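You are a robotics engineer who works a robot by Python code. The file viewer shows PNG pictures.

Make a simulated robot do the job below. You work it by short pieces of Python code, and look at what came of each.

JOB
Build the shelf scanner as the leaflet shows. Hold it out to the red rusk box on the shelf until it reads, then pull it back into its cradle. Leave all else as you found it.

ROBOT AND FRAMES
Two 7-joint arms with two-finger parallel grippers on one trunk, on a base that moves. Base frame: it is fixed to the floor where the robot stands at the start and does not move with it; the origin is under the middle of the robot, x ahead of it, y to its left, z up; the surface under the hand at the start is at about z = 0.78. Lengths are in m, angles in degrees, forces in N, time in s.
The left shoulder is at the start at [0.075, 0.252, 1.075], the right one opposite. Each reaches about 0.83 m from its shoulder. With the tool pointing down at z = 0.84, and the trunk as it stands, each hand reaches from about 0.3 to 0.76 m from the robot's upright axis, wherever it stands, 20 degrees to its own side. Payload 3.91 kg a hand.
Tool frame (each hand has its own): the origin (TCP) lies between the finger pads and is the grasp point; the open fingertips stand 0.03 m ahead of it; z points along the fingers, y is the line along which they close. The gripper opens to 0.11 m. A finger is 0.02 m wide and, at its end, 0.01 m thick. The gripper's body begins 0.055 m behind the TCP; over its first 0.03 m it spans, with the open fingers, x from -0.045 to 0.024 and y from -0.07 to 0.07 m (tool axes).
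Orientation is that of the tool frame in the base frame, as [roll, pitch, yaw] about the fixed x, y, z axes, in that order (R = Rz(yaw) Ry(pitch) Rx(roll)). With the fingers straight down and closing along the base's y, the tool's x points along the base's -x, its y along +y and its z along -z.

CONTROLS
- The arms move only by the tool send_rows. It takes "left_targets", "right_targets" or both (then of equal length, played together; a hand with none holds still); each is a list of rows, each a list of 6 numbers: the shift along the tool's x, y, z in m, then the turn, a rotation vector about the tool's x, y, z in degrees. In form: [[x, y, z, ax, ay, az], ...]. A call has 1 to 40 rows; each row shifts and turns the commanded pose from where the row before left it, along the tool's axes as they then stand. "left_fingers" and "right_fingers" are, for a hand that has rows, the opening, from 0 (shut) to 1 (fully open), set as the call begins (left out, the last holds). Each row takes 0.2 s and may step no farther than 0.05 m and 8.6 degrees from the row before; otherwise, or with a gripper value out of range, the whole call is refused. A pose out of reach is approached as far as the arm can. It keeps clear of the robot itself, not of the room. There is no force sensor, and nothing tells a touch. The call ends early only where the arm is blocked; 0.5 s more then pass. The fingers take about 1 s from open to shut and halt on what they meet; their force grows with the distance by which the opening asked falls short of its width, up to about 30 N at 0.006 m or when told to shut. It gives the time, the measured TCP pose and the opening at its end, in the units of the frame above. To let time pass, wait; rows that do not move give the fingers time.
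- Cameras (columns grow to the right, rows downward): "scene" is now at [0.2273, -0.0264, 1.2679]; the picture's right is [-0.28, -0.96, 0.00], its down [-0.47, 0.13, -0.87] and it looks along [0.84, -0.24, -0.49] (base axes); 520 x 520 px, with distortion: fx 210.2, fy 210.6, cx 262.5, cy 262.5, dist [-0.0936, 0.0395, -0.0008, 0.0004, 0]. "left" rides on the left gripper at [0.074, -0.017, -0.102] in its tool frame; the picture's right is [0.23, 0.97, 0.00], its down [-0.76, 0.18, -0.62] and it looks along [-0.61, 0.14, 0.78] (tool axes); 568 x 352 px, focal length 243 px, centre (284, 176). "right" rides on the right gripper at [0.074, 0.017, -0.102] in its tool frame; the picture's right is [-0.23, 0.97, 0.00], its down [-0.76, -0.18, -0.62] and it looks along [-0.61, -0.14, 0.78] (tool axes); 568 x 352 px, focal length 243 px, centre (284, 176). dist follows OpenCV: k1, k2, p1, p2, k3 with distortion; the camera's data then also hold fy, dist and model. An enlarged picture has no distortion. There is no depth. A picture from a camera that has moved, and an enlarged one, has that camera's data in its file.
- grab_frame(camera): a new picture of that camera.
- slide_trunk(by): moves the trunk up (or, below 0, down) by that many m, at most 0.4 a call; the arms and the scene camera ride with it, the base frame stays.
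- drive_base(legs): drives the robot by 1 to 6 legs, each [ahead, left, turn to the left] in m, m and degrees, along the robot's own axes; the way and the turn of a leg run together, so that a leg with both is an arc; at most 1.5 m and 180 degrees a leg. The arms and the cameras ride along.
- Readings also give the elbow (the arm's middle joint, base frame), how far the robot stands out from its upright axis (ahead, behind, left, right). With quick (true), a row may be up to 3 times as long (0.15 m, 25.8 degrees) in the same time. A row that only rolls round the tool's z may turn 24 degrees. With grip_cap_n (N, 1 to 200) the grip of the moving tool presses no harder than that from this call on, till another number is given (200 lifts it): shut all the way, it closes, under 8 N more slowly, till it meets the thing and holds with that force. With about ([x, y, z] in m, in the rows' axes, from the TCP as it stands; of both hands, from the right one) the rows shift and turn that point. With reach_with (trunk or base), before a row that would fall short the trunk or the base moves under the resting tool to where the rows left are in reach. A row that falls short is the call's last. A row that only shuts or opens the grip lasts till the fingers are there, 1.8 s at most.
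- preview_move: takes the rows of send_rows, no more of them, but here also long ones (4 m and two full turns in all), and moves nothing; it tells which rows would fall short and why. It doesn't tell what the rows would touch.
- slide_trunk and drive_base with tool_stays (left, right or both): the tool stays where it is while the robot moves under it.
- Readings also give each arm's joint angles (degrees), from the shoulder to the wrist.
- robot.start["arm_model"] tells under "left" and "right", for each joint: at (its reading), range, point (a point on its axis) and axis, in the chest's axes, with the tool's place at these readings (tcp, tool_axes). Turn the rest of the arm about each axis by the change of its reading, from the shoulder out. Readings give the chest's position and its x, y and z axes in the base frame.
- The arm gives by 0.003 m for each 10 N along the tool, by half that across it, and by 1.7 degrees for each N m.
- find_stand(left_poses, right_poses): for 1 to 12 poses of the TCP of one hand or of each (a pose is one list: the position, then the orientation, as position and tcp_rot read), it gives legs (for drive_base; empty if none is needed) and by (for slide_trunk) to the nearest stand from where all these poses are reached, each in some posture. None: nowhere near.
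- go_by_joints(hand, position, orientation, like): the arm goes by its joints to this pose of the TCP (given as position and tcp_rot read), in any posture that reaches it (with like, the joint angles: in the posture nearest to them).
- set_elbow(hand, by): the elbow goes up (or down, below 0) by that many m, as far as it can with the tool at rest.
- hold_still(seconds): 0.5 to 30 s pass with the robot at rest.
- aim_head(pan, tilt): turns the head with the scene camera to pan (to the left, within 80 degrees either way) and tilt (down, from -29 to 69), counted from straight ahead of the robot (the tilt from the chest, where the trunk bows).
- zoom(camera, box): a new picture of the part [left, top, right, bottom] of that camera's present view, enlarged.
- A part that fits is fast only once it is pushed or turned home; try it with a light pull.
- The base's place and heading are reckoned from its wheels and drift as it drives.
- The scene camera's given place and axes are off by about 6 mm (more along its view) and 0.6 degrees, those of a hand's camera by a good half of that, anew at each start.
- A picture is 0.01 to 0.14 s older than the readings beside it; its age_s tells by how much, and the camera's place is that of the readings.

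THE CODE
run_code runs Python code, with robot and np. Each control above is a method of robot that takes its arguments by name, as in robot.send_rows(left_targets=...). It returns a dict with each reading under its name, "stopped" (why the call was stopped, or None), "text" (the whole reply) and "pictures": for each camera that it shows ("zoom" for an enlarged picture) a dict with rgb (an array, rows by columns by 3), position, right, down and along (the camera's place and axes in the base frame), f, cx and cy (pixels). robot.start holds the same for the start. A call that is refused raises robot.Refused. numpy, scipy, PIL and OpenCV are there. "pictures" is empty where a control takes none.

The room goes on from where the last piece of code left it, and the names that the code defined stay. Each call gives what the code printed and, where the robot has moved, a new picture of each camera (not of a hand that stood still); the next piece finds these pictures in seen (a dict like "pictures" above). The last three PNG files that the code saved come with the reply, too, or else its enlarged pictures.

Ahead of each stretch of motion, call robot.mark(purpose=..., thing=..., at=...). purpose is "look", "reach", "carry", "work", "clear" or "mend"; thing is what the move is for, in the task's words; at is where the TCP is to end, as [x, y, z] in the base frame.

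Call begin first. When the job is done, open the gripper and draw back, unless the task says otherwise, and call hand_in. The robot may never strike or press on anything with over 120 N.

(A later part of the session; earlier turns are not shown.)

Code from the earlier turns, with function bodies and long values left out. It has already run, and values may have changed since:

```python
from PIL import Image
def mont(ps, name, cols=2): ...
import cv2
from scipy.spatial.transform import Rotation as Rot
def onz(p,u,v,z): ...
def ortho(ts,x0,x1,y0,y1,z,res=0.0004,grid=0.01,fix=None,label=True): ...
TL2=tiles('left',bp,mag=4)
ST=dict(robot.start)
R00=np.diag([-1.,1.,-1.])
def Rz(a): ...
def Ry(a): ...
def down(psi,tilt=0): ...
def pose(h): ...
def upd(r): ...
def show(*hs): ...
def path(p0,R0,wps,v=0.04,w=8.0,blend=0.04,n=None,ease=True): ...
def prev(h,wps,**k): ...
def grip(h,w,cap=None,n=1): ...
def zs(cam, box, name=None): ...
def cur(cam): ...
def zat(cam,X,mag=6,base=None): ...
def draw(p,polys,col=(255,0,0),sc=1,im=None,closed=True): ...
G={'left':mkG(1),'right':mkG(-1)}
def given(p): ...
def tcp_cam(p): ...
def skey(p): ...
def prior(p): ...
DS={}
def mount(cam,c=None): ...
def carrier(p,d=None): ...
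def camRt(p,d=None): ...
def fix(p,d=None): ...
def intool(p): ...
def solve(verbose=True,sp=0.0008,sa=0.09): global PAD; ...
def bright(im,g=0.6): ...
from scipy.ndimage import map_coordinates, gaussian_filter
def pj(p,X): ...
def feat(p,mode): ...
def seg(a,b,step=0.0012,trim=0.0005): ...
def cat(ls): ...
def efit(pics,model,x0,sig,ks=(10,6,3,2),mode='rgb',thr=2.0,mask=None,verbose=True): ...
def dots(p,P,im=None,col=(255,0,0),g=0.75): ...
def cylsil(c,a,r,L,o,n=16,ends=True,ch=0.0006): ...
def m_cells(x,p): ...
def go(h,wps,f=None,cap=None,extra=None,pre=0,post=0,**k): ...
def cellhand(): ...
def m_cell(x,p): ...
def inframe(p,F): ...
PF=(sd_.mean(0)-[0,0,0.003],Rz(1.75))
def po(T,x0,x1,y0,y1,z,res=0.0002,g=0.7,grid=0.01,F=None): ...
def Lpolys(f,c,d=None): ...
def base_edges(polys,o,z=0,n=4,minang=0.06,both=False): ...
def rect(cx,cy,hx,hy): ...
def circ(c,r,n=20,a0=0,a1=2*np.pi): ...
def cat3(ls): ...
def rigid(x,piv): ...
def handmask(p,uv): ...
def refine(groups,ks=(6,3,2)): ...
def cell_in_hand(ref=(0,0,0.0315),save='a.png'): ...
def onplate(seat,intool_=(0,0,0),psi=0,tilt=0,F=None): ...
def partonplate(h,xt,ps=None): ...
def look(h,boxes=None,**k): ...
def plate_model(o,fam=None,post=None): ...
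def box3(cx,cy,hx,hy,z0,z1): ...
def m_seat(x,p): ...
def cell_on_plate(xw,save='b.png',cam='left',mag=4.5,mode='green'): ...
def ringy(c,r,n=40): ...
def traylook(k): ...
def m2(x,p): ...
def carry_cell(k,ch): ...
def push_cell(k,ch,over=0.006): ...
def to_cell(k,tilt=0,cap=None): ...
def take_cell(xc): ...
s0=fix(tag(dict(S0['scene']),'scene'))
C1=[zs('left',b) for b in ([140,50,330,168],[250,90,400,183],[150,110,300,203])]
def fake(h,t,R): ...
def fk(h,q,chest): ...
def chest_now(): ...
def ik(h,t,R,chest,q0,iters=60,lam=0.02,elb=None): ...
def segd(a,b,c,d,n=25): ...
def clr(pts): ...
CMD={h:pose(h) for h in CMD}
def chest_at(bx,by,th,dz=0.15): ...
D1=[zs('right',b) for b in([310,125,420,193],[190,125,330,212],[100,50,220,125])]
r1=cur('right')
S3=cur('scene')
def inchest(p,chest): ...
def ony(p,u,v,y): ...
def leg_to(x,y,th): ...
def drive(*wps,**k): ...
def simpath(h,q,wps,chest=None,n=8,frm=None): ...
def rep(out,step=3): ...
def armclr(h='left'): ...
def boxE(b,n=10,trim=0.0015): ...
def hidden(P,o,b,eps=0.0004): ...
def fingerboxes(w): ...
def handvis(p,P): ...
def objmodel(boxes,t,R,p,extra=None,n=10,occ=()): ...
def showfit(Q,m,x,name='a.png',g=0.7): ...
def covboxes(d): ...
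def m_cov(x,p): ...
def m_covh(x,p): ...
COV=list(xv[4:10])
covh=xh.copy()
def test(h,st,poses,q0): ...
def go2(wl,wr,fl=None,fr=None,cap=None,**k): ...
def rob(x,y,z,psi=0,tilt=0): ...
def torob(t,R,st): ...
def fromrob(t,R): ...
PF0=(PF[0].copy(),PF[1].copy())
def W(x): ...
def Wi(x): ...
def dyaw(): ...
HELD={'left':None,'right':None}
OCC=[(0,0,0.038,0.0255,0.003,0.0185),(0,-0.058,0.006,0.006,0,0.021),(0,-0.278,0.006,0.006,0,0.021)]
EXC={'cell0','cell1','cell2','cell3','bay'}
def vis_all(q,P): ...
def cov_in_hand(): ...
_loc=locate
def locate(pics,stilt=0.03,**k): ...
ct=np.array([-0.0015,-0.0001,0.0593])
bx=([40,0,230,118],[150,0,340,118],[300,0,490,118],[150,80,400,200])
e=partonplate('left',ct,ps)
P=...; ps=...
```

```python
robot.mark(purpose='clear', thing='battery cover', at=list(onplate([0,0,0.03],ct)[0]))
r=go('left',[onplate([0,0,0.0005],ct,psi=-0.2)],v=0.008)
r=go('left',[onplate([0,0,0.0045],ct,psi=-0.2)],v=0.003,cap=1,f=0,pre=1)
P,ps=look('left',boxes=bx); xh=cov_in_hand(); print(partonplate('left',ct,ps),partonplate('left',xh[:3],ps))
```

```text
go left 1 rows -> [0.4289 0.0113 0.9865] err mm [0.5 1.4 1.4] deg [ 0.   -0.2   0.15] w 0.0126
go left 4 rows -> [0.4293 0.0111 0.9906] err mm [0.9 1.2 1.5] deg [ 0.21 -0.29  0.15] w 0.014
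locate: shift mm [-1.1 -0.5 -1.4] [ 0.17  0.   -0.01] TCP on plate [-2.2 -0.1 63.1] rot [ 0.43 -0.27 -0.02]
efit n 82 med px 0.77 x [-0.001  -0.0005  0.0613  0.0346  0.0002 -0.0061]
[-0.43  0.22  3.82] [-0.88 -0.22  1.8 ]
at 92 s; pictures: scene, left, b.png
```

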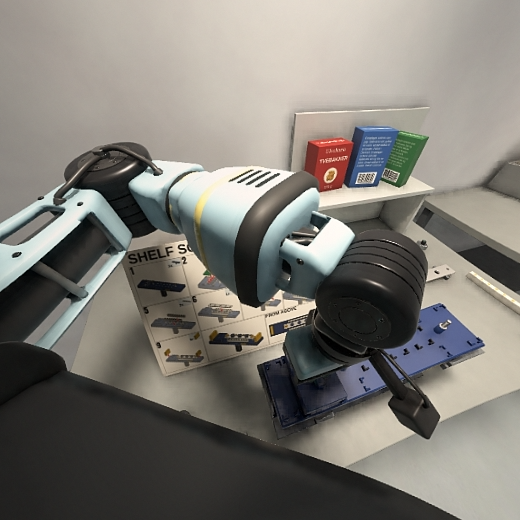

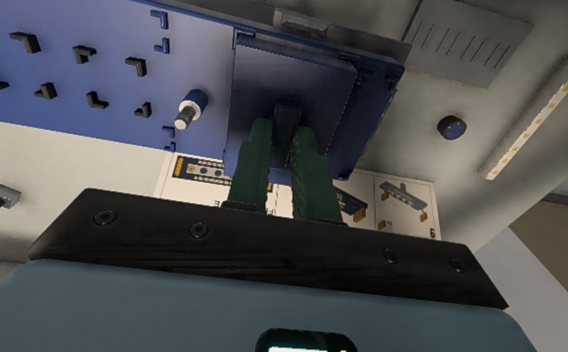

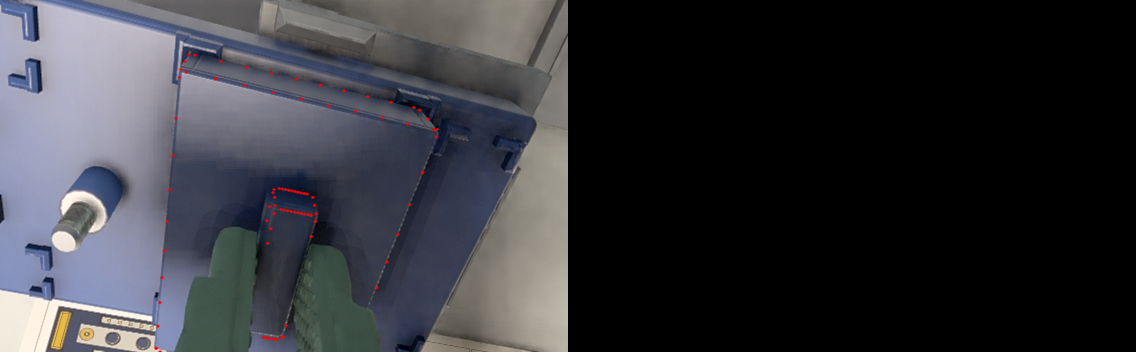

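```python
HELD['left']=None; OCC+=covboxes(COV); CMD['left']=ps
MOD=[0.015,0.014,0.007,0.026]
def modextra(d):
    def f(o):
        a=np.arctan2(o[1],o[0]); L=[circ([0,0,d[3]],d[2],20)]
        for s in(1,-1):
            b=a+s*np.pi/2*0.97; q=np.array([np.cos(b),np.sin(b),0])*d[2]; L.append(seg(q+[0,0,d[1]+0.001],q+[0,0,d[3]-0.001],step=4))
        L.append(circ([0,0,d[1]],d[2],8,a-1.2,a+1.5)); return L
    return f
def modobj(d,t,R,p): return objmodel([(0,0,d[0],d[0],0,d[1])],t,R,p,extra=modextra(d),occ=[(0,0,d[2]*0.9,d[2]*0.9,d[1],d[3])])
q=fix(C1[1])
a,b=onz(q,308,133,0.794),onz(q,367,113,0.794); print(a,b,np.linalg.norm(a-b),np.degrees(np.arctan2(*(b-a)[[1,0]])),onz(q,349,160,0.806))
ya=np.arctan2(*(b-a)[[1,0]])-np.pi/2; c=(a+b)/2+0.015*np.array([np.cos(ya),np.sin(ya),0])
def m_mod(x,p): return modobj(x[4:8],x[:3],Rz(np.degrees(x[3])),p)
xm=efit([q],m_mod,[c[0],c[1],0.78,ya]+MOD,[.003,.003,.0003,.1,.0005,.002,.001,.003],ks=(8,4,2),thr=1.0); print(np.degrees(xm[3]))
M=m_mod(xm,q); Image.fromarray(cv2.resize(dots(q,M[0][M[2]])[60:200,280:420],None,fx=3,fy=3,interpolation=cv2.INTER_CUBIC)).save('a.png')
```

```text
[0.8761 0.3885 0.794 ] [0.8727 0.4172 0.794 ] 0.028888527353962894 96.74235958389293 [0.8879 0.4045 0.806 ]
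efit n 77 med px 0.14 x [0.8828 0.4059 0.78   0.0724 0.0149 0.0186 0.0075 0.0298]
4.146875338455109
at 92 s; pictures: a.png
```

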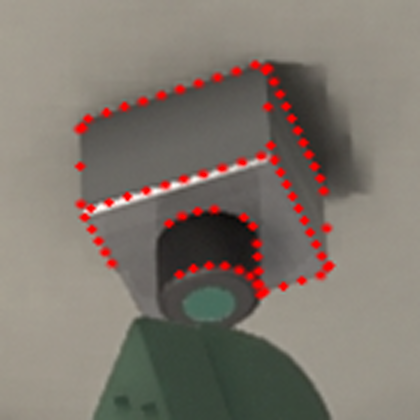

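```python
def boxd(P,lo,hi): return np.linalg.norm(np.maximum(np.maximum(np.array(lo)-P,P-np.array(hi)),0),axis=1)
LO=np.array([0.555,0.303,0.782]); LU=np.array([0.013,-0.421,0.0]); LV=np.array([0.145,0.007,0.263])
def leafd(P):
    u=np.clip((P-LO)@LU/(LU@LU),0,1); v=np.clip((P-LO)@LV/(LV@LV),0,1); return np.linalg.norm(P-LO-u[:,None]*LU-v[:,None]*LV,axis=1)
def obst(P):
    Pp=(P-PF[0])@PF[1]; P=(P-PF[0])@PF[1]@PF0[1].T+PF0[0]
    return dict(leaf=leafd(P),wall=1.0-0.03*(P[:,1]-0.0)-P[:,0],shelf=np.minimum(boxd(P,[0.835,-0.67,0.78],[1.0,-0.145,0.985]),boxd(P,[0.975,-0.67,0.78],[1.0,-0.145,1.215])),
                boxes=boxd(P,[0.885,-0.62,0.98],[0.98,-0.185,1.16]),scanner=boxd(Pp,[-0.06,-0.355,-0.14],[0.06,0.082,SCANTOP[0]]),table=boxd(P,[0.3,-0.77,0.75],[1.0,0.53,0.78]))
SCANTOP=[0.038]
def handpts(w,held=None):
    L=[[x,s*(w/2+t),z] for x in(-.011,.011) for s in(1,-1) for t in(0,0.012) for z in(0.032,0.0,-0.03)]
    L+=[[x,y,z] for x in(-0.028,0.024) for y in np.linspace(-0.07,0.07,5) for z in(-0.055,-0.10)]+[[-0.046,y,z] for y in(-.02,.02) for z in(-0.055,-0.1)]
    L+=[[x,y,z] for x in(0.06,0.095) for y in(-0.035,0.035) for z in(-0.09,-0.125)]
    L=np.array(L)
    if held is not None:
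        bs,t,R=held; L=np.vstack([L]+[boxE(b,3)[0]@R.T+t for b in bs])
    return L
def check(h,wps,w=None,q=None,chest=None,frm=None,verbose=True,**k):
    chest=chest or chest_now(); q=np.array(ST[h+'_joint angles'] if q is None else q); p0,R0=frm or CMD[h]; H=handpts(w if w is not None else ST[h+'_grip_width'],HELD[h]); best={}; emax=0
    k.setdefault('v',0.025); k['v']=0.025
    for p,R in path(p0,R0,wps,ease=False,**k):
        q,e,pts=ik(h,p,R,chest,q,iters=12); emax=max(emax,e)
        A=np.vstack([pts[i]+np.linspace(0,1,6)[:,None]*(pts[j]-pts[i]) for i,j in((1,3),(3,4),(4,5),(5,6))])
        for part,P,r_ in(('hand',p+H@R.T,0),('arm',A,0.058)):
            for n,d in obst(P).items():
                d=d.min()-r_
                if d<best.get((part,n),(9,))[0]: best[part,n]=(d,p)
    if verbose: print(h,'ik err %.3f'%emax,'end q',q.round().astype(int),'|',', '.join('%s-%s %.3f'%(a,b,d) for (a,b),(d,p) in sorted(best.items(),key=lambda z:z[1][0]) if d<0.07))
    return best
M3=W([0.8828,0.4059,0.78]); c0=CMD['left'][0]
wp=[(c0+[0,0,0.06],None),([0.60,0.26,1.115],None),([0.79,0.42,1.08],None),(M3+[0,0,0.17],down(4)),(M3+[0,0,0.095],None)]
b=check('left',wp,w=0.05,blend=0.08); prev('left',wp,blend=0.08)
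```

```text
left ik err 0.000 end q [103  70 -83  79  86 -83  43] | hand-scanner 0.017, hand-leaf 0.020, arm-wall 0.047, hand-wall 0.058, hand-table 0.063
22 rows: every row is in reach
at 92 s; pictures: scene
```

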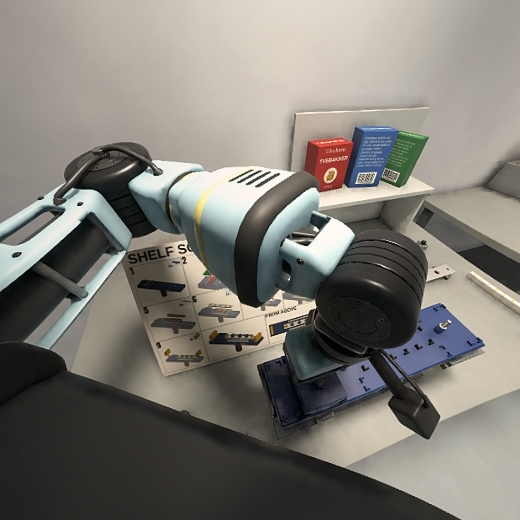

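```python
wp=[(c0+[0,0,0.06],None),([0.59,0.28,1.125],None),([0.79,0.43,1.10],None),(M3+[0,0,0.17],down(4)),(M3+[0,0,0.095],None)]
b=check('left',wp,w=0.05,blend=0.08)
robot.mark(purpose='reach', thing='camera module', at=list(M3+[0,0,0.0425]))
go('left',wp,f=0.05,cap=200,pre=1,blend=0.08)
def fitmod(h,c,ya,free=False,name='a.png'):
    b=cur(h); P=[zat(h,np.array(c)+[0,0,0.015],mag=4,base=b)]; q=fix(P[0])
    sg=[.004,.004,.0005,.1]+([.0002,.001,.0005,.001] if free else [1e-5]*4)
    x=efit([q],m_mod,[c[0],c[1],0.78,np.radians(ya)]+MOD,sg,ks=(24,14,8,4,2),thr=1.0); showfit([q],m_mod,x,name); CMD[h]=carrier(P[0])
    print('yaw',np.degrees(x[3]),'part-hand',((x[:3]-CMD[h][0])*1000).round(1)); return x
MOD=[0.015,0.0186,0.0075,0.030]
xm=fitmod('left',M3,4,free=True)
```

```text
left ik err 0.000 end q [114  70 -98  79  91 -79  43] | hand-scanner 0.017, hand-leaf 0.037, arm-wall 0.047, hand-wall 0.058, hand-table 0.063
go left 24 rows -> [0.8862 0.4053 0.875 ] err mm [2.8 0.3 0. ] deg [-0.09 -0.11 -0.  ] w 0.0495
efit n 115 med px 0.34 x [0.8878 0.4087 0.78   0.0721 0.0163 0.     0.0087 0.0121]
yaw 4.129372875562572 part-hand [  1.9   3.9 -94.6]
at 97 s; pictures: scene, left, a.png
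```

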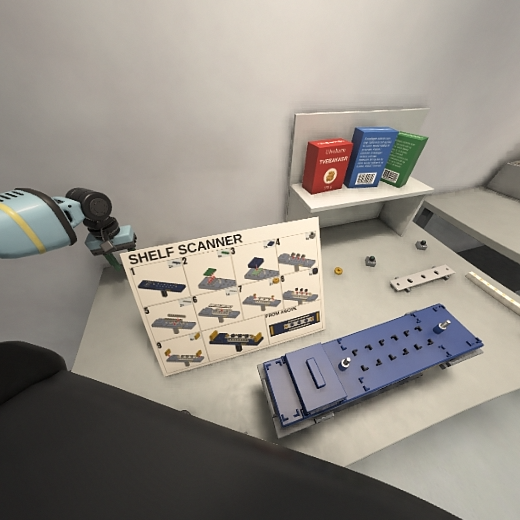

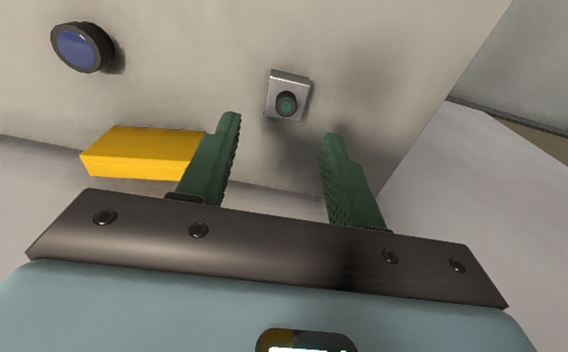

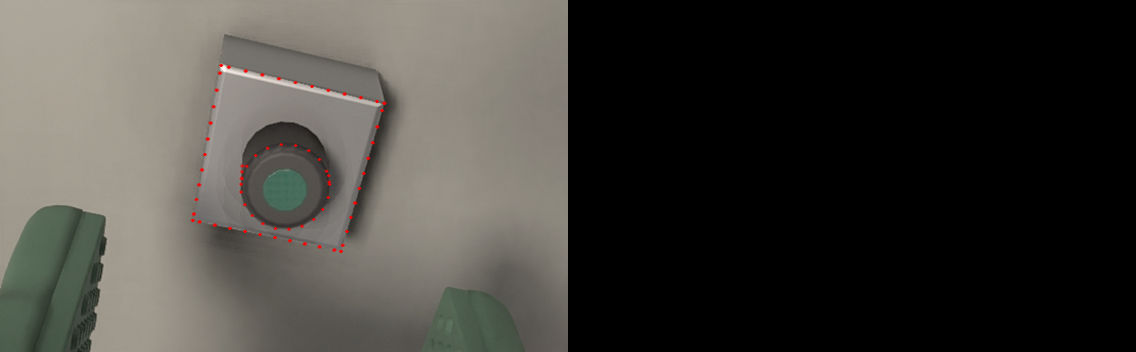

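```python
xm=fitmod('left',M3,4)
Pm=zat('left',xm[:3]+[0,0,0.015],mag=5); q=fix(Pm)
x=efit([q],m_mod,xm,[.002,.002,.0001,.1,.00005,.0003,.0002,.0003],ks=(4,2),thr=1.0); showfit([q],m_mod,x)
Gb=[zs('left',[60,100,220,199]),zs('left',[35,15,135,77])]; mont([bright(p['rgb'],.7) for p in Gb],'b.png')
```

```text
efit n 101 med px 0.54 x [0.8807 0.4064 0.78   0.08   0.0148 0.0186 0.0078 0.03  ]
yaw 4.585060984705335 part-hand [ -5.2   1.6 -94.7]
efit n 101 med px 0.34 x [0.8806 0.4063 0.7799 0.0753 0.0148 0.0191 0.0078 0.03  ]
at 97 s; pictures: a.png, b.png
```

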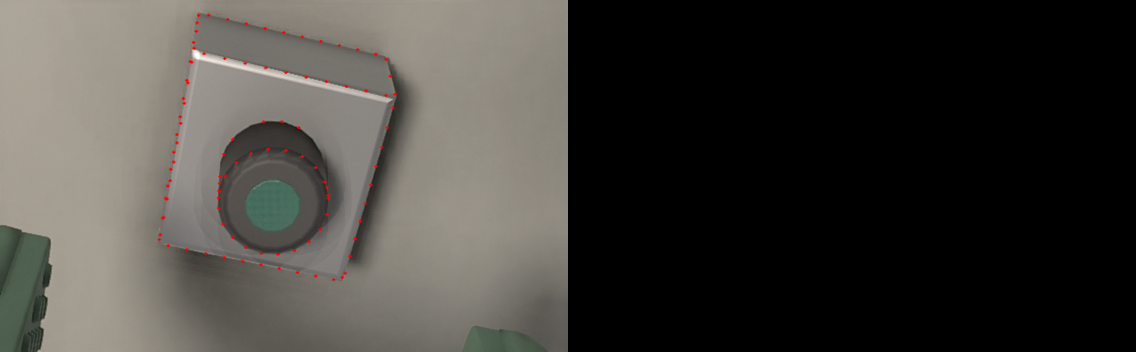

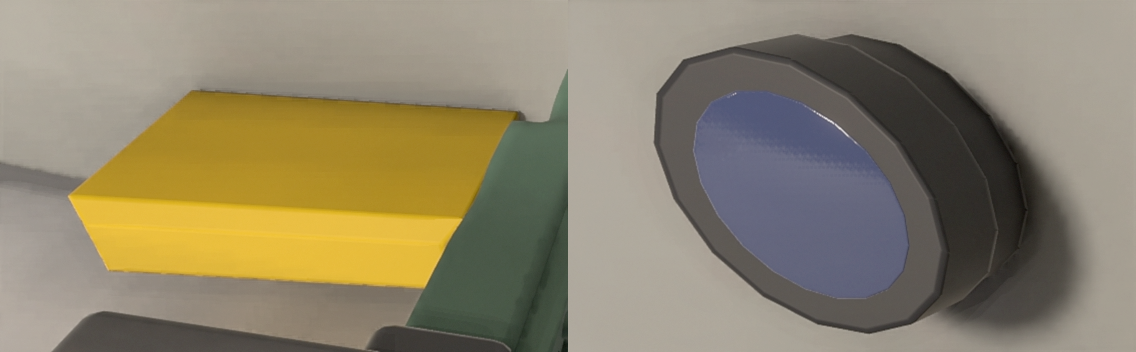

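```python
MOD=[0.0148,0.019,0.0078,0.030]
def modboxes(): return [(0,0,.015,.015,0,.019),(0,0,.0075,.0075,.019,.030)]
def m_modh(x,p): return modobj(MOD,x[:3],Rot.from_rotvec(x[3:6]).as_matrix()@R00,p)
def mod_in_hand(h,x0,name='b.png',sz=0.0004):
    q=intool(zs(h,[225,85,345,159] if h=='left' else [223,85,343,159]))
    x=efit([q],m_modh,x0,[.002,.0003,sz,.001,.001,.003],ks=(12,6,4,2),thr=1.0); showfit([q],m_modh,x,name); return x
def take_mod(h,xm):
    go(h,[([xm[0],xm[1],0.78+0.0425],down(np.degrees(xm[3])))],v=0.02)
    grip(h,0); assert 0.027<ST[h+'_grip_width']<0.032
    z=0.5*(pose(h)[0][2]+tcp_cam(cur(h))[0][2])-0.78
    x=mod_in_hand(h,[0,0,z,0,0,0]); HELD[h]=(modboxes(),x[:3],R00); return x
mh=take_mod('left',x)
```

```text
go left 4 rows -> [0.8801 0.4071 0.8253] err mm [-0.5  0.8  2.8] deg [-0.09 -0.11 -0.31] w 0.0495
grip left 0.029 [0.8797, 0.4066, 0.8251] None
efit n 57 med px 0.58 x [ 0.0002 -0.0002  0.0444  0.0001  0.0008 -0.001 ]
at 99 s; pictures: scene, left, b.png
```

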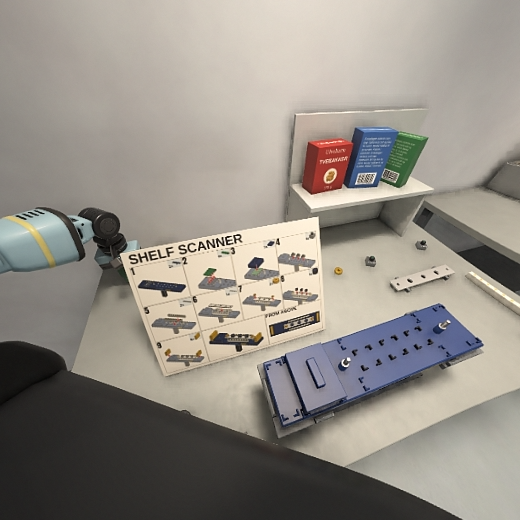

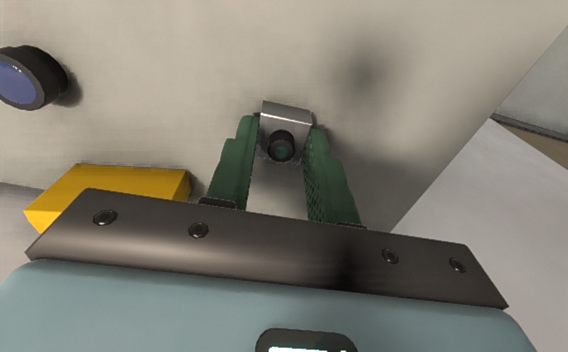

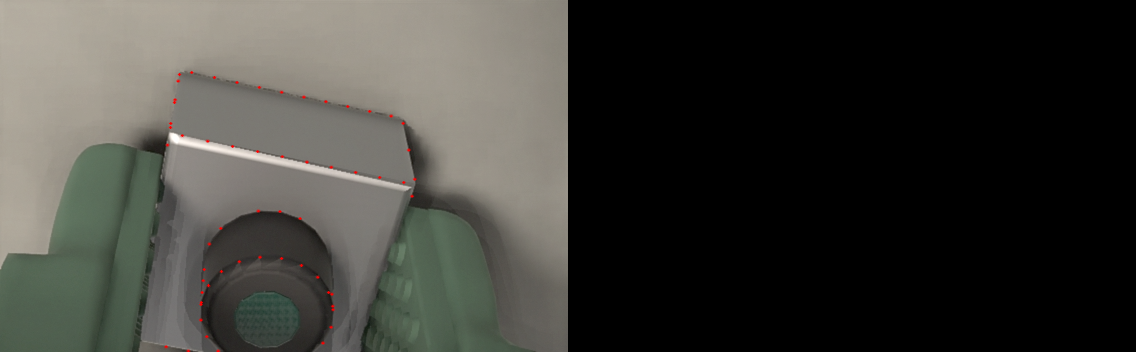

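```python
def mont(ps, name, cols=2):
    ims=[p['rgb'] if isinstance(p,dict) else p for p in ps]; cols=min(cols,len(ims))
    h=max(i.shape[0] for i in ims); w=max(i.shape[1] for i in ims); rows=(len(ims)+cols-1)//cols
    out=np.zeros((rows*h,cols*w,3),np.uint8)
    for k,i in enumerate(ims): out[(k//cols)*h:(k//cols)*h+i.shape[0],(k%cols)*w:(k%cols)*w+i.shape[1]]=i
    Image.fromarray(out).save(name)
mt=mh[:3]; c0=CMD['left'][0]
wp=[(c0+[0,0,0.14],None),([0.79,0.43,1.11],None),([0.59,0.28,1.135],down(2)),onplate([0,-0.108,0.085],mt),onplate([0,-0.108,0.018],mt)]
b=check('left',wp,blend=0.08)
robot.mark(purpose='carry', thing='camera module', at=list(onplate([0,-0.108,0],mt)[0]))
go('left',wp,blend=0.08)
LB_=([190,0,380,118],[190,85,380,203],[40,20,230,138],[330,20,520,138]); RB_=([188,0,378,118],[188,85,378,203],[338,20,528,138],[48,20,238,138])
P,ps=look('left',boxes=LB_,show_=[0,1,2,3],sp=0.004); CMD['left']=ps
mh=mod_in_hand('left',mh); print(partonplate('left',mt,ps),partonplate('left',mh[:3],ps))
```

```text
left ik err 0.000 end q [135  -8 -99  92 108 -78 128] | hand-scanner 0.000, hand-table 0.023, hand-leaf 0.042, arm-wall 0.050, hand-wall 0.061
go left 27 rows -> [ 0.4328 -0.0961  0.9893] err mm [-0.2  1.8  1.6] deg [-0.3  -0.01  0.25] w 0.029
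coarse [0.001 0.    0.    0.    0.    0.   ]
locate: shift mm [-0.8 -0.2 -0.4] [ 0.   -0.   -0.06] TCP on plate [  -1.5 -106.2   63.4] rot [-0.29  0.1   0.21]
efit n 56 med px 0.39 x [ 0.     -0.0002  0.0443  0.0002 -0.0044 -0.0086]
[  -1.79 -106.65   19.  ] [  -1.62 -106.62   19.08]
at 105 s; pictures: scene, left, a.png, b.png
```

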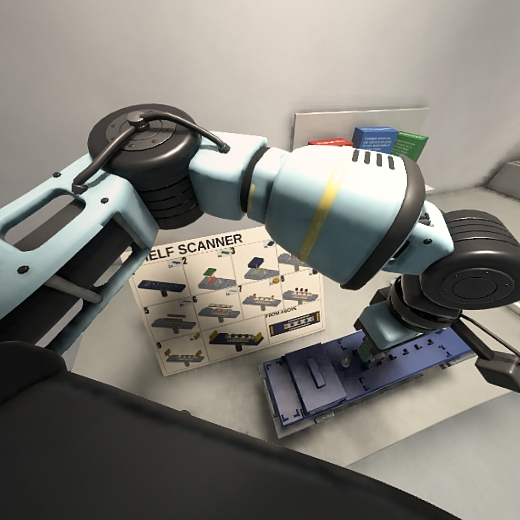

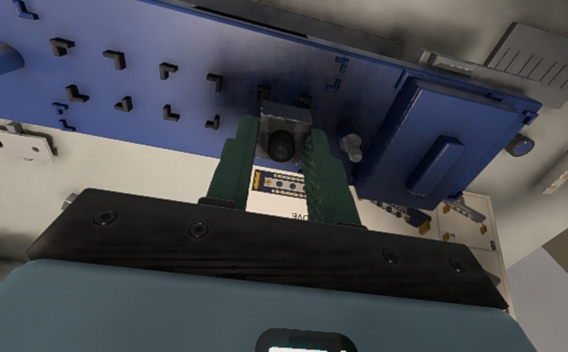

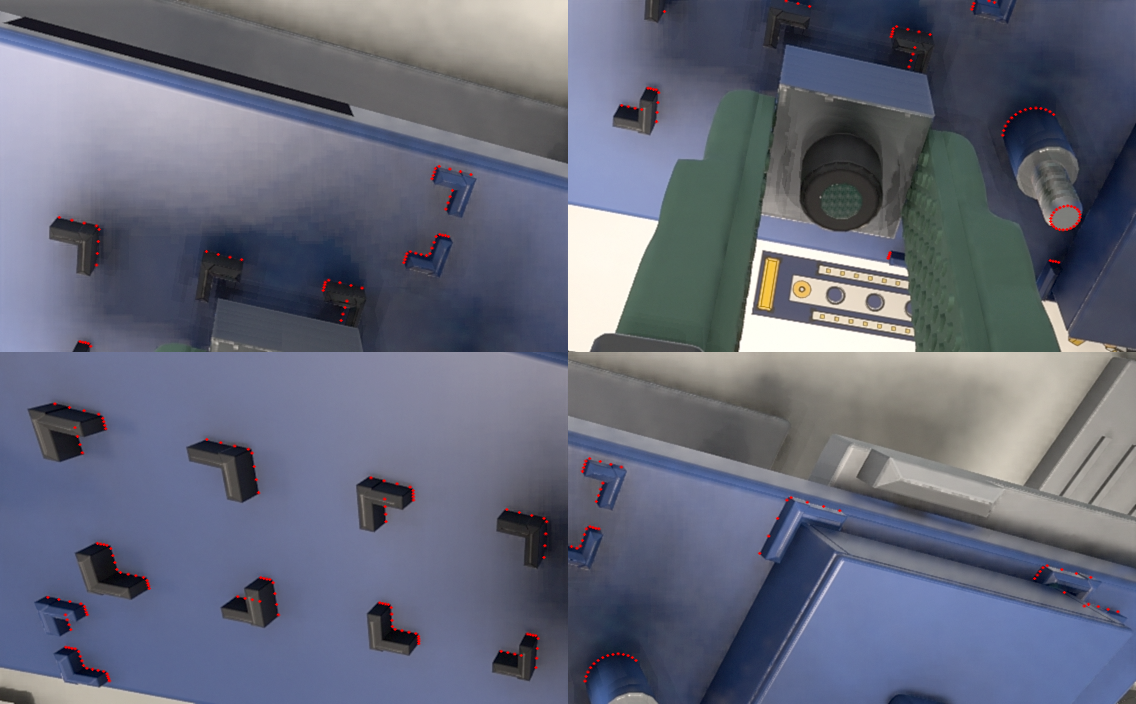

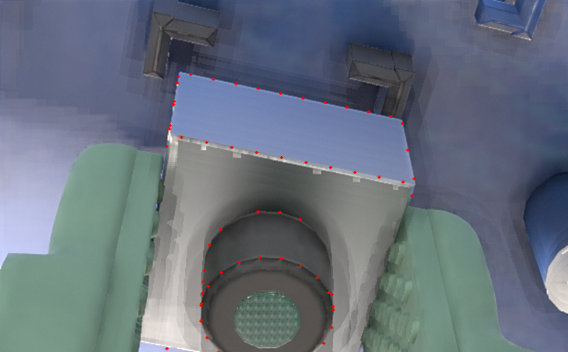

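```python
def seat(h,c,pt,psi,zh,thing,boxes,over=0.007,tol=1.3,show_=None,R=None,v=0.004):
    c=np.array(c,float); tg=lambda dz: onplate(c+[0,0,dz],pt,psi=psi)
    if zh is not None:
        go(h,[tg(zh)],v=0.006)
        P,ps=look(h,boxes=boxes); CMD[h]=ps
    e=partonplate(h,pt)-c*1000; print('over the seat',e)
    if np.abs(e[:2]).max()>tol: print('NOT pushed'); return None
    robot.mark(purpose='work', thing=thing, at=list(tg(0)[0]))
    go(h,[tg(e[2]/1000-0.0012),tg(-over)],v=v,blend=0.001,post=1)
    P,ps=look(h,boxes=boxes,show_=show_); print('pushed to',partonplate(h,pt,ps)-c*1000); return ps
mt=np.array([0.0001,-0.0001,0.0444])
ps=seat('left',[0,-0.108,0],mt,0,0.010,'camera module',LB_,show_=[1])
mh=mod_in_hand('left',mh)
```

```text
go left 3 rows -> [ 0.4315 -0.0962  0.9801] err mm [-1.5  1.8  0.4] deg [ 0.2  -0.1  -0.35] w 0.029
locate: shift mm [-0.4 -1.3 -0.2] [ 0.   -0.    0.04] TCP on plate [  -0.6 -108.1   53.9] rot [ 0.21 -0.04 -0.27]
over the seat [-0.64  0.    9.54]
go left 7 rows -> [ 0.4329 -0.0963  0.9733] err mm [-0.1  1.7 10.6] deg [-0.2  -0.11 -0.05] w 0.029
locate: shift mm [-1.4 -1.4 -1.5] [ 0.   -0.   -0.17] TCP on plate [  -0.5 -108.    46.4] rot [-0.16 -0.04 -0.2 ]
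pushed to [-0.62 -0.19  1.99]
efit n 55 med px 0.41 x [-0.     -0.0002  0.0444 -0.     -0.0048 -0.0081]
at 107 s; pictures: scene, left, a.png, b.png
```

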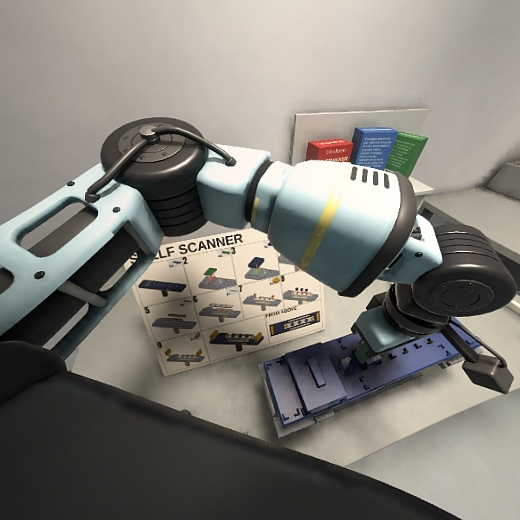

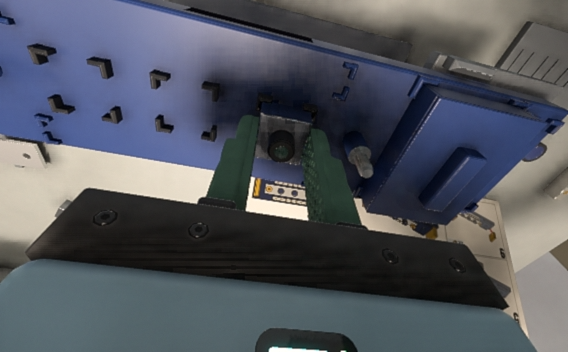

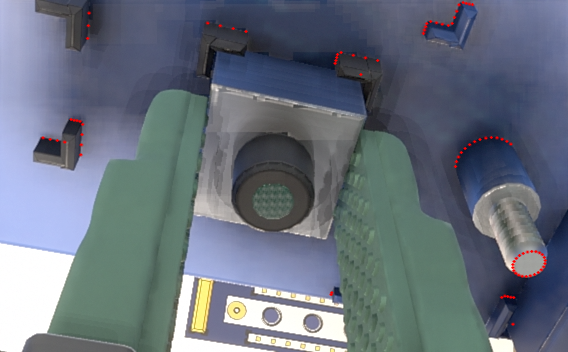

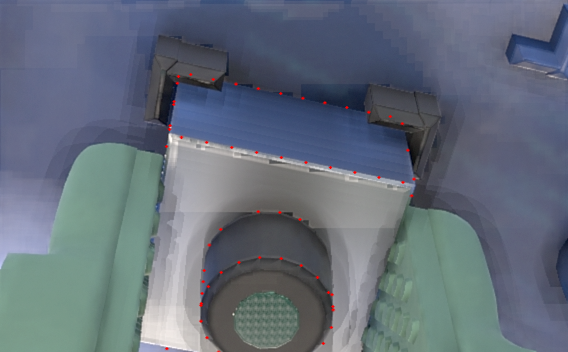

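```python
ZT=0.778; MOD=[0.015,0.0192,0.0079,0.0304]
def pulloff(h,w,thing,depth=0.009,rise=0.014,cap=1):
    t,R=CMD[h]; up=-R[:,2]
    robot.mark(purpose='clear', thing=thing, at=list(t+up*(depth+rise)))
    go(h,[(t+up*depth,None)],v=0.01)
    go(h,[(t+up*(depth+rise),None)],v=0.005,cap=cap,f=w-0.004,pre=1)
    HELD[h]=None
pulloff('left',0.030,'camera module')
def m_modp(x,p): return modobj(MOD,x[:3],Rot.from_rotvec(x[3:6]).as_matrix(),p)
def mod_on_plate(h,y,name='b.png'):
    q=inframe(zat(h,PF[0]+PF[1]@[0,y,0.012],mag=4.5),PF)
    x=efit([q],m_modp,[0,y,0,0,0,0],[.0003,.0003,.002,.001,.001,.003],ks=(8,4,2),thr=1.0); showfit([q],m_modp,x,name); return x
EXC.add('mod0'); OCC+=[(0,-0.108,.015,.015,0,.019)]
P,ps=look('left',boxes=LB_); CMD['left']=ps; x=mod_on_plate('left',-0.108)
```

```text
go left 1 rows -> [ 0.433  -0.0966  0.9734] err mm [0.  1.4 1.7] deg [ 0.    0.   -0.05] w 0.029
go left 5 rows -> [ 0.4338 -0.0971  0.9862] err mm [0.8 0.9 0.5] deg [-0.1  -0.1   0.15] w 0.0298
locate: shift mm [-0.8 -1.3 -0.9] [ 0.   -0.   -0.28] TCP on plate [   0.1 -109.    60.1] rot [-0.11 -0.1  -0.16]
efit n 48 med px 0.58 x [ 0.0002 -0.109   0.0007 -0.0001 -0.0001  0.0017]
at 110 s; pictures: scene, left, b.png
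```

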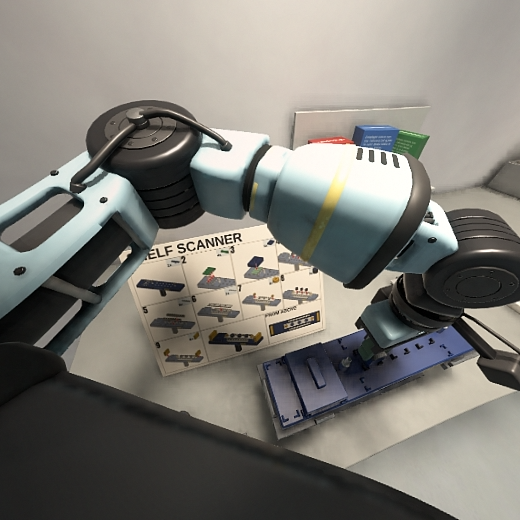

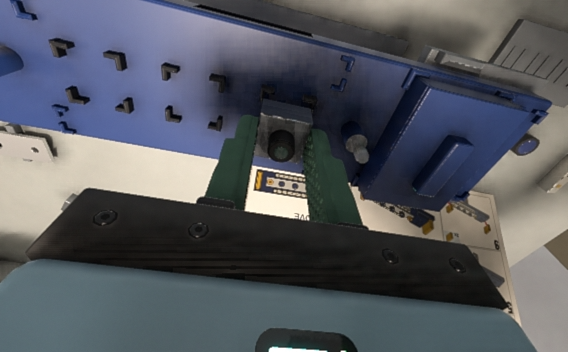

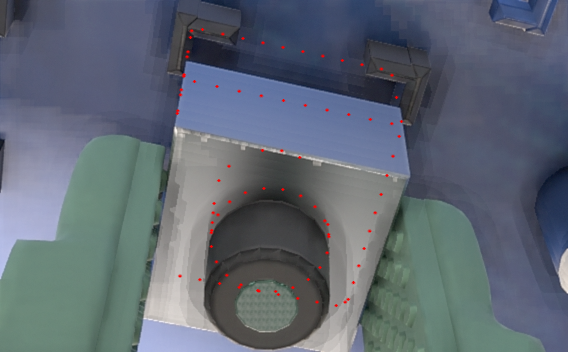

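```python
robot.mark(purpose='mend', thing='camera module', at=list(onplate([0,-0.108,0],mt)[0]))
grip('left',0,cap=200)
mh=mod_in_hand('left',[0,0,0.0464,0,0,0],sz=0.003); mt=mh[:3]; HELD['left']=(modboxes(),mt,R00)
EXC.discard('mod0'); OCC.pop()
P,ps=look('left',boxes=LB_); CMD['left']=ps
ps=seat('left',[0,-0.108,0],mt,0,None,'camera module',LB_,over=0.0125,tol=1.6)
mh=mod_in_hand('left',mh,sz=0.003); x=mod_on_plate('left',-0.108)
Sa=[zat('scene',PF[0]+PF[1]@c,mag=7) for c in([0,-0.108,0.01],[0,-0.2,0],[0,-0.02,0.0])]; locate(Sa,sp=0.004)
q=inframe(zat('scene',PF[0]+PF[1]@[0,-0.108,0.01],mag=12),PF)
im=draw(q,box3(0,-108,15,15,0,19.2),im=bright(q['rgb'],0.55)); mont([im,bright(q['rgb'],0.55)],'a.png')
```

```text
grip left 0.0289 [0.4338, -0.0971, 0.9862] None
efit n 58 med px 0.28 x [ 0.0002  0.      0.0464 -0.0003  0.0454 -0.0001]
locate: shift mm [-0.8 -1.2 -0.7] [ 0.   -0.   -0.28] TCP on plate [  -0.  -108.8   60.2] rot [-0.12 -0.15 -0.15]
over the seat [-0.11 -0.87 13.79]
go left 9 rows -> [ 0.4327 -0.0959  0.9701] err mm [-0.4  2.2 10.8] deg [-0.11  0.3   0.15] w 0.0288
locate: shift mm [-0.4 -1.7 -0.3] [-0.   -0.   -0.21] TCP on plate [  -0.6 -107.7   44.1] rot [-0.15  0.38 -0.11]
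pushed to [-1.07  0.21 -2.31]
efit n 52 med px 0.76 x [ 0.0008  0.      0.0444 -0.0002  0.0453 -0.002 ]
efit n 69 med px 0.54 x [-0.0001 -0.1077 -0.0002 -0.0001 -0.0039  0.0004]
coarse [0.001 0.    0.    0.    0.    0.   ]
locate: shift mm [-0.   2.2  0.6] [-0.19 -0.   -0.32] TCP on plate [-69.6 111.9 377. ] rot [-45.12   0.23  72.92]
at 112 s; pictures: scene, left, b.png, a.png
```

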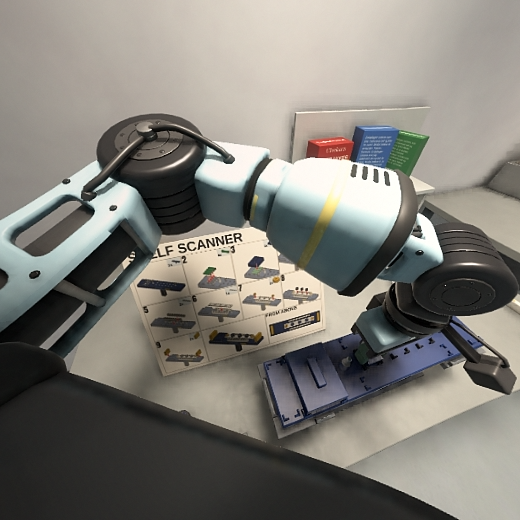

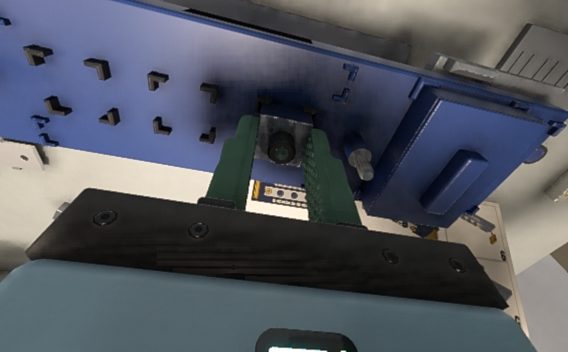

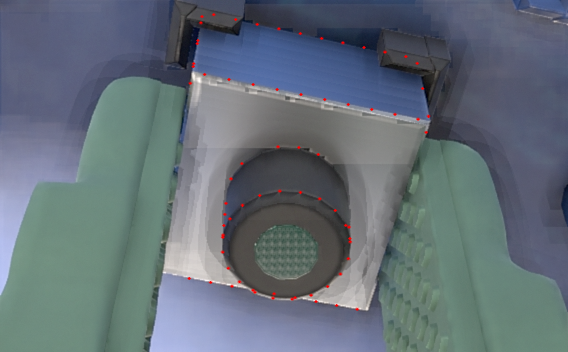

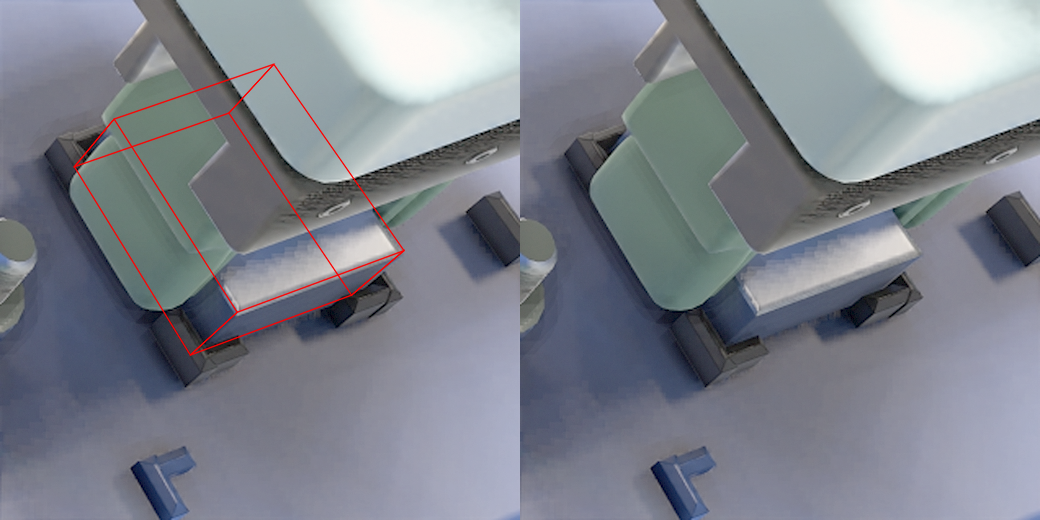

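```python
d0,d1,d2=[fix(p) for p in D1[:3]]
N1=onz(d0,46,187,0.788); LC=onz(d0,299,238,0.797); N2=onz(d2,297,140,0.788)
M1=onz(d1,367,193,0.808); M2=onz(d1,94,259,0.808)
hs=[onz(d1,u,v,0.792) for u,v in((54,129),(110,117),(178,101),(249,86),(309,72))]
print('N1',N1,'N2',N2,'LC',LC,'M1',M1,'M2',M2); print('strap holes',np.round(hs,4),np.linalg.norm(hs[0]-hs[-1]))
print('M1 edge',onz(d1,349,172,0.797),onz(d1,389,177,0.797),'M2 edge',onz(d1,79,239,0.797),onz(d1,118,243,0.797))
s3=fix(S3); print('barR',onz(s0,415,301,0.794),onz(s0,473,339,0.794),onz(d2,230,241,0.794))
print('barL',[onz(fix(TL2[-1]),u,v,0.794) for u,v in((447,15),(411,102))])
Image.fromarray(bright(ortho([fix(p) for p in D1[:3]]+[fix(r1)],0.33,0.86,-0.80,-0.05,0.79,res=0.0008,grid=0.05),0.8)).save('a.png')
```

```text
N1 [ 0.746  -0.2592  0.788 ] N2 [ 0.3839 -0.6375  0.788 ] LC [ 0.8178 -0.0995  0.797 ] M1 [ 0.7515 -0.3946  0.808 ] M2 [ 0.772  -0.6524  0.808 ]
strap holes [[ 0.6417 -0.636   0.792 ]
 [ 0.6407 -0.5858  0.792 ]
 [ 0.6381 -0.5257  0.792 ]
 [ 0.637  -0.465   0.792 ]
 [ 0.6349 -0.4145  0.792 ]] 0.2216457313845172
M1 edge [ 0.7344 -0.4065  0.797 ] [ 0.747  -0.3745  0.797 ] M2 edge [ 0.7552 -0.6624  0.797 ] [ 0.7672 -0.6299  0.797 ]
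barR [ 0.6088 -0.7028  0.794 ] [ 0.43   -0.7153  0.794 ] [ 0.4281 -0.7059  0.794 ]
barL [array([0.3372, 0.344 , 0.794 ]), array([0.514 , 0.3711, 0.794 ])]
at 112 s; pictures: a.png
```

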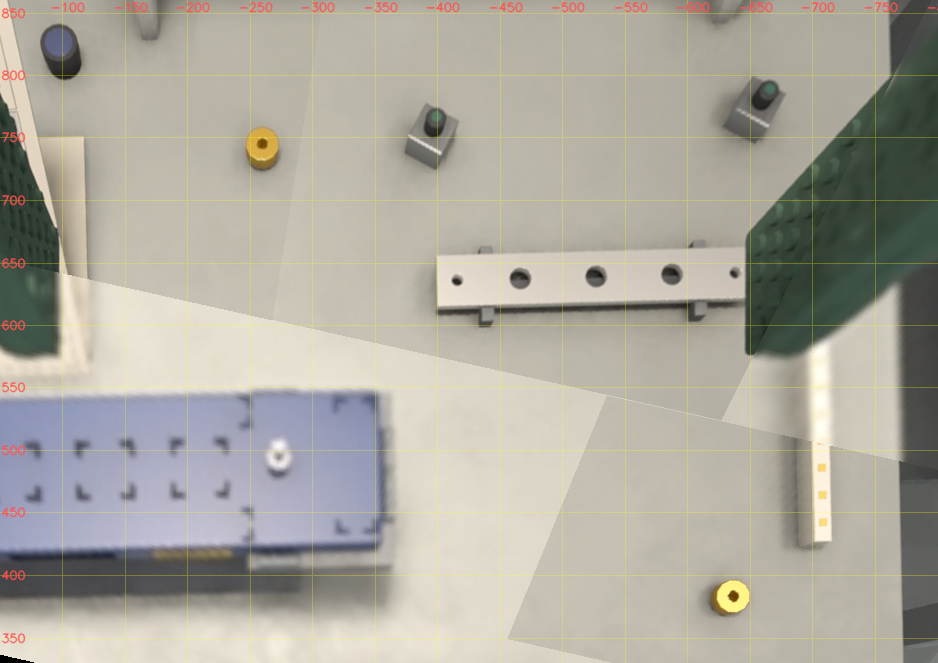

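```python
def chest_at(bx,by,th,dz=0.05):
    pit=np.interp(dz,[-0.008,0,0.048,0.15],[31.45,30.94,27.2,12.6]); x=np.interp(dz,[-0.008,0,0.048,0.15],[0.0588,0.0584,0.045,0.0015])
    return np.array([bx,by,0])+Rz(th)@[x,0,1.0927+dz],Rz(th)@Ry(pit)
qr=np.array([40,75,20,100,100,-90,20.]); print(ST['right_joint angles'])
qr=np.array([125,45,-88,100,105,-90,40.])
q,e,pts=ik('right',np.array([0.5,-0.25,0.95]),down(0),chest_at(0,0,0),ST['right_joint angles']); print(q.round(),e,pts[3])
q,e,pts=ik('right',np.array([0.5,-0.25,0.95]),down(0),chest_at(0,0,0),qr); print(q.round(),e,pts[3]); qr=q
PR=dict(M1=([0.75,-0.395,0.823],down(-21)),M2=([0.772,-0.652,0.823],down(-20)),strap=([0.635,-0.525,0.82],down(91.7)),bar=([0.518,-0.705,0.815],down(2)),N1=([0.742,-0.259,0.812],down(0)),N2=([0.384,-0.637,0.812],down(0)),
        m1=onplate([0,-0.168,0.045]),strapS=onplate([0,-0.168,0.052],psi=90),barS=onplate([-0.036,-0.168,0.04],psi=90),postL=onplate([0,-0.058,0.06],psi=45),postR=onplate([0,-0.278,0.06],psi=45),LC=([0.815,-0.099,0.82],down(45)))
res=[]
for bx in(0.08,0.11,0.14,0.17):
  for by in(-0.25,-0.30,-0.35,-0.40):
    for th in(0,10,20,30):
        ch_=chest_at(bx,by,th); m={}
        for nm,(t,R) in PR.items():
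            q,e,pts=ik('right',np.array(t),R,ch_,qr,iters=25); m[nm]=(e,min(q[1]+23,144-q[3],q[3]-25),clr(pts))
        bad=[n for n in m if m[n][0]>0.002]; res.append((len([b for b in bad if b!='LC']),-min(m[n][1] for n in m if n!='LC'),bx,by,th,bad,round(m['LC'][2],3)))
for r_ in sorted(res)[:10]: print(r_)
```

```text
[66.5, 118.6, -14.8, 120.3, 123.4, -100.9, 20.0]
[-24. 146.  35. 105. 118. -57.  46.] 8.379176012721396e-13 [ 0.2981 -0.4238  1.2961]
[122.  49. -96. 105.  93. -87.  55.] 7.140611495045617e-08 [ 0.3005 -0.4852  1.1527]
(0, np.float64(-5.081826711312829), 0.08, -0.25, 10, ['LC'], np.float64(0.057))
(0, np.float64(-2.481083298564613), 0.08, -0.25, 20, ['LC'], np.float64(0.053))
(0, np.float64(-1.943500940103359), 0.11, -0.25, 0, ['LC'], np.float64(0.067))
(0, np.float64(-1.061286492767266), 0.11, -0.25, 10, ['LC'], np.float64(0.055))
(0, np.float64(-1.0577768019442075), 0.14, -0.25, 0, ['LC'], np.float64(0.062))
(1, np.float64(-1.0), 0.08, -0.4, 30, ['N2', 'LC'], np.float64(0.072))
(1, np.float64(-1.0), 0.08, -0.35, 20, ['N2', 'LC'], np.float64(0.072))
(1, np.float64(-1.0), 0.08, -0.35, 30, ['N2', 'LC'], np.float64(0.063))
(1, np.float64(-1.0), 0.08, -0.3, 10, ['N2', 'LC'], np.float64(0.074))
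(1, np.float64(-1.0), 0.08, -0.3, 20, ['N2', 'LC'], np.float64(0.059))
at 112 s; pictures: none, as the robot has not moved
```

```python
t,R=CMD['left']; robot.mark(purpose='clear', thing='camera module', at=list(rob(0.33,0.18,1.08)[0]))
go('left',[(t+[0,0,0.0105],None)],v=0.012); HELD['left']=None; EXC.add('mod0'); OCC+=[(0,-0.108,.015,.015,0,.019)]
t,R=CMD['left']; wp=[(t+[0,0,0.09],None),rob(0.33,0.18,1.08,10)]; b=check('left',wp,w=0.04)
go('left',wp,f=0.04,pre=2)
robot.mark(purpose='reach', thing='camera module', at=[0.75,-0.395,0.823])
SR=(0.08,-0.25,10); drive(SR)
r=upd(robot.aim_head(pan=-15,tilt=35)); show()
Sa=[zat('scene',PF[0]+PF[1]@c,mag=6) for c in([0,-0.28,0.01],[0,-0.18,0],[0,-0.06,0.0],[0,0.04,0])]; locate(Sa,sp=0.006,syaw=0.6,rebase=True,show_=[0,1,2,3],stilt=0.1)
```

```text
go left 1 rows -> [ 0.4348 -0.097   0.9711] err mm [1.7 1.1 1.3] deg [-0.01  0.3  -0.15] w 0.0291
left ik err 0.000 end q [140  48 -84 133 116 -96  97] | hand-scanner 0.000
go left 13 rows -> [0.553  0.1845 1.0827] err mm [ 1.7 -0.   2.7] deg [0.22 0.03 0.2 ] w 0.0399
drive [[-0.017, -0.464, 40.1]] -> [0.0821, -0.243, 9.8] None []
left [0.3813, -0.0109, 1.0828] [179.7, -0.1, -160.0] w 0.0399 q [139.1, 48.5, -84.9, 133.1, 115.9, -95.6, 96.8] elb [0.2865, 0.2787, 1.2298]
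right [0.4373, -0.659, 1.1502] [-179.9, 0.0, -170.2] w 0.1102 q [66.3, 118.1, -15.7, 120.9, 122.7, -100.4, 20.3] elb [0.1688, -0.7869, 1.2724]
t 121.8 base [0.082, -0.2425, 9.7] chest [0.1298, -0.2356, 1.1446] stopped None
coarse [ 0.004  -0.003   0.      0.      0.     -0.0087]
plate now [0.4364 0.0053 0.9253] yaw 0.86
locate: shift mm [0.  0.  0.4] [-0.    0.03  0.  ] TCP on plate [-151.2 -236.   398.8] rot [-55.05   0.    83.7 ]
at 122 s; pictures: scene, right, left, a.png
```

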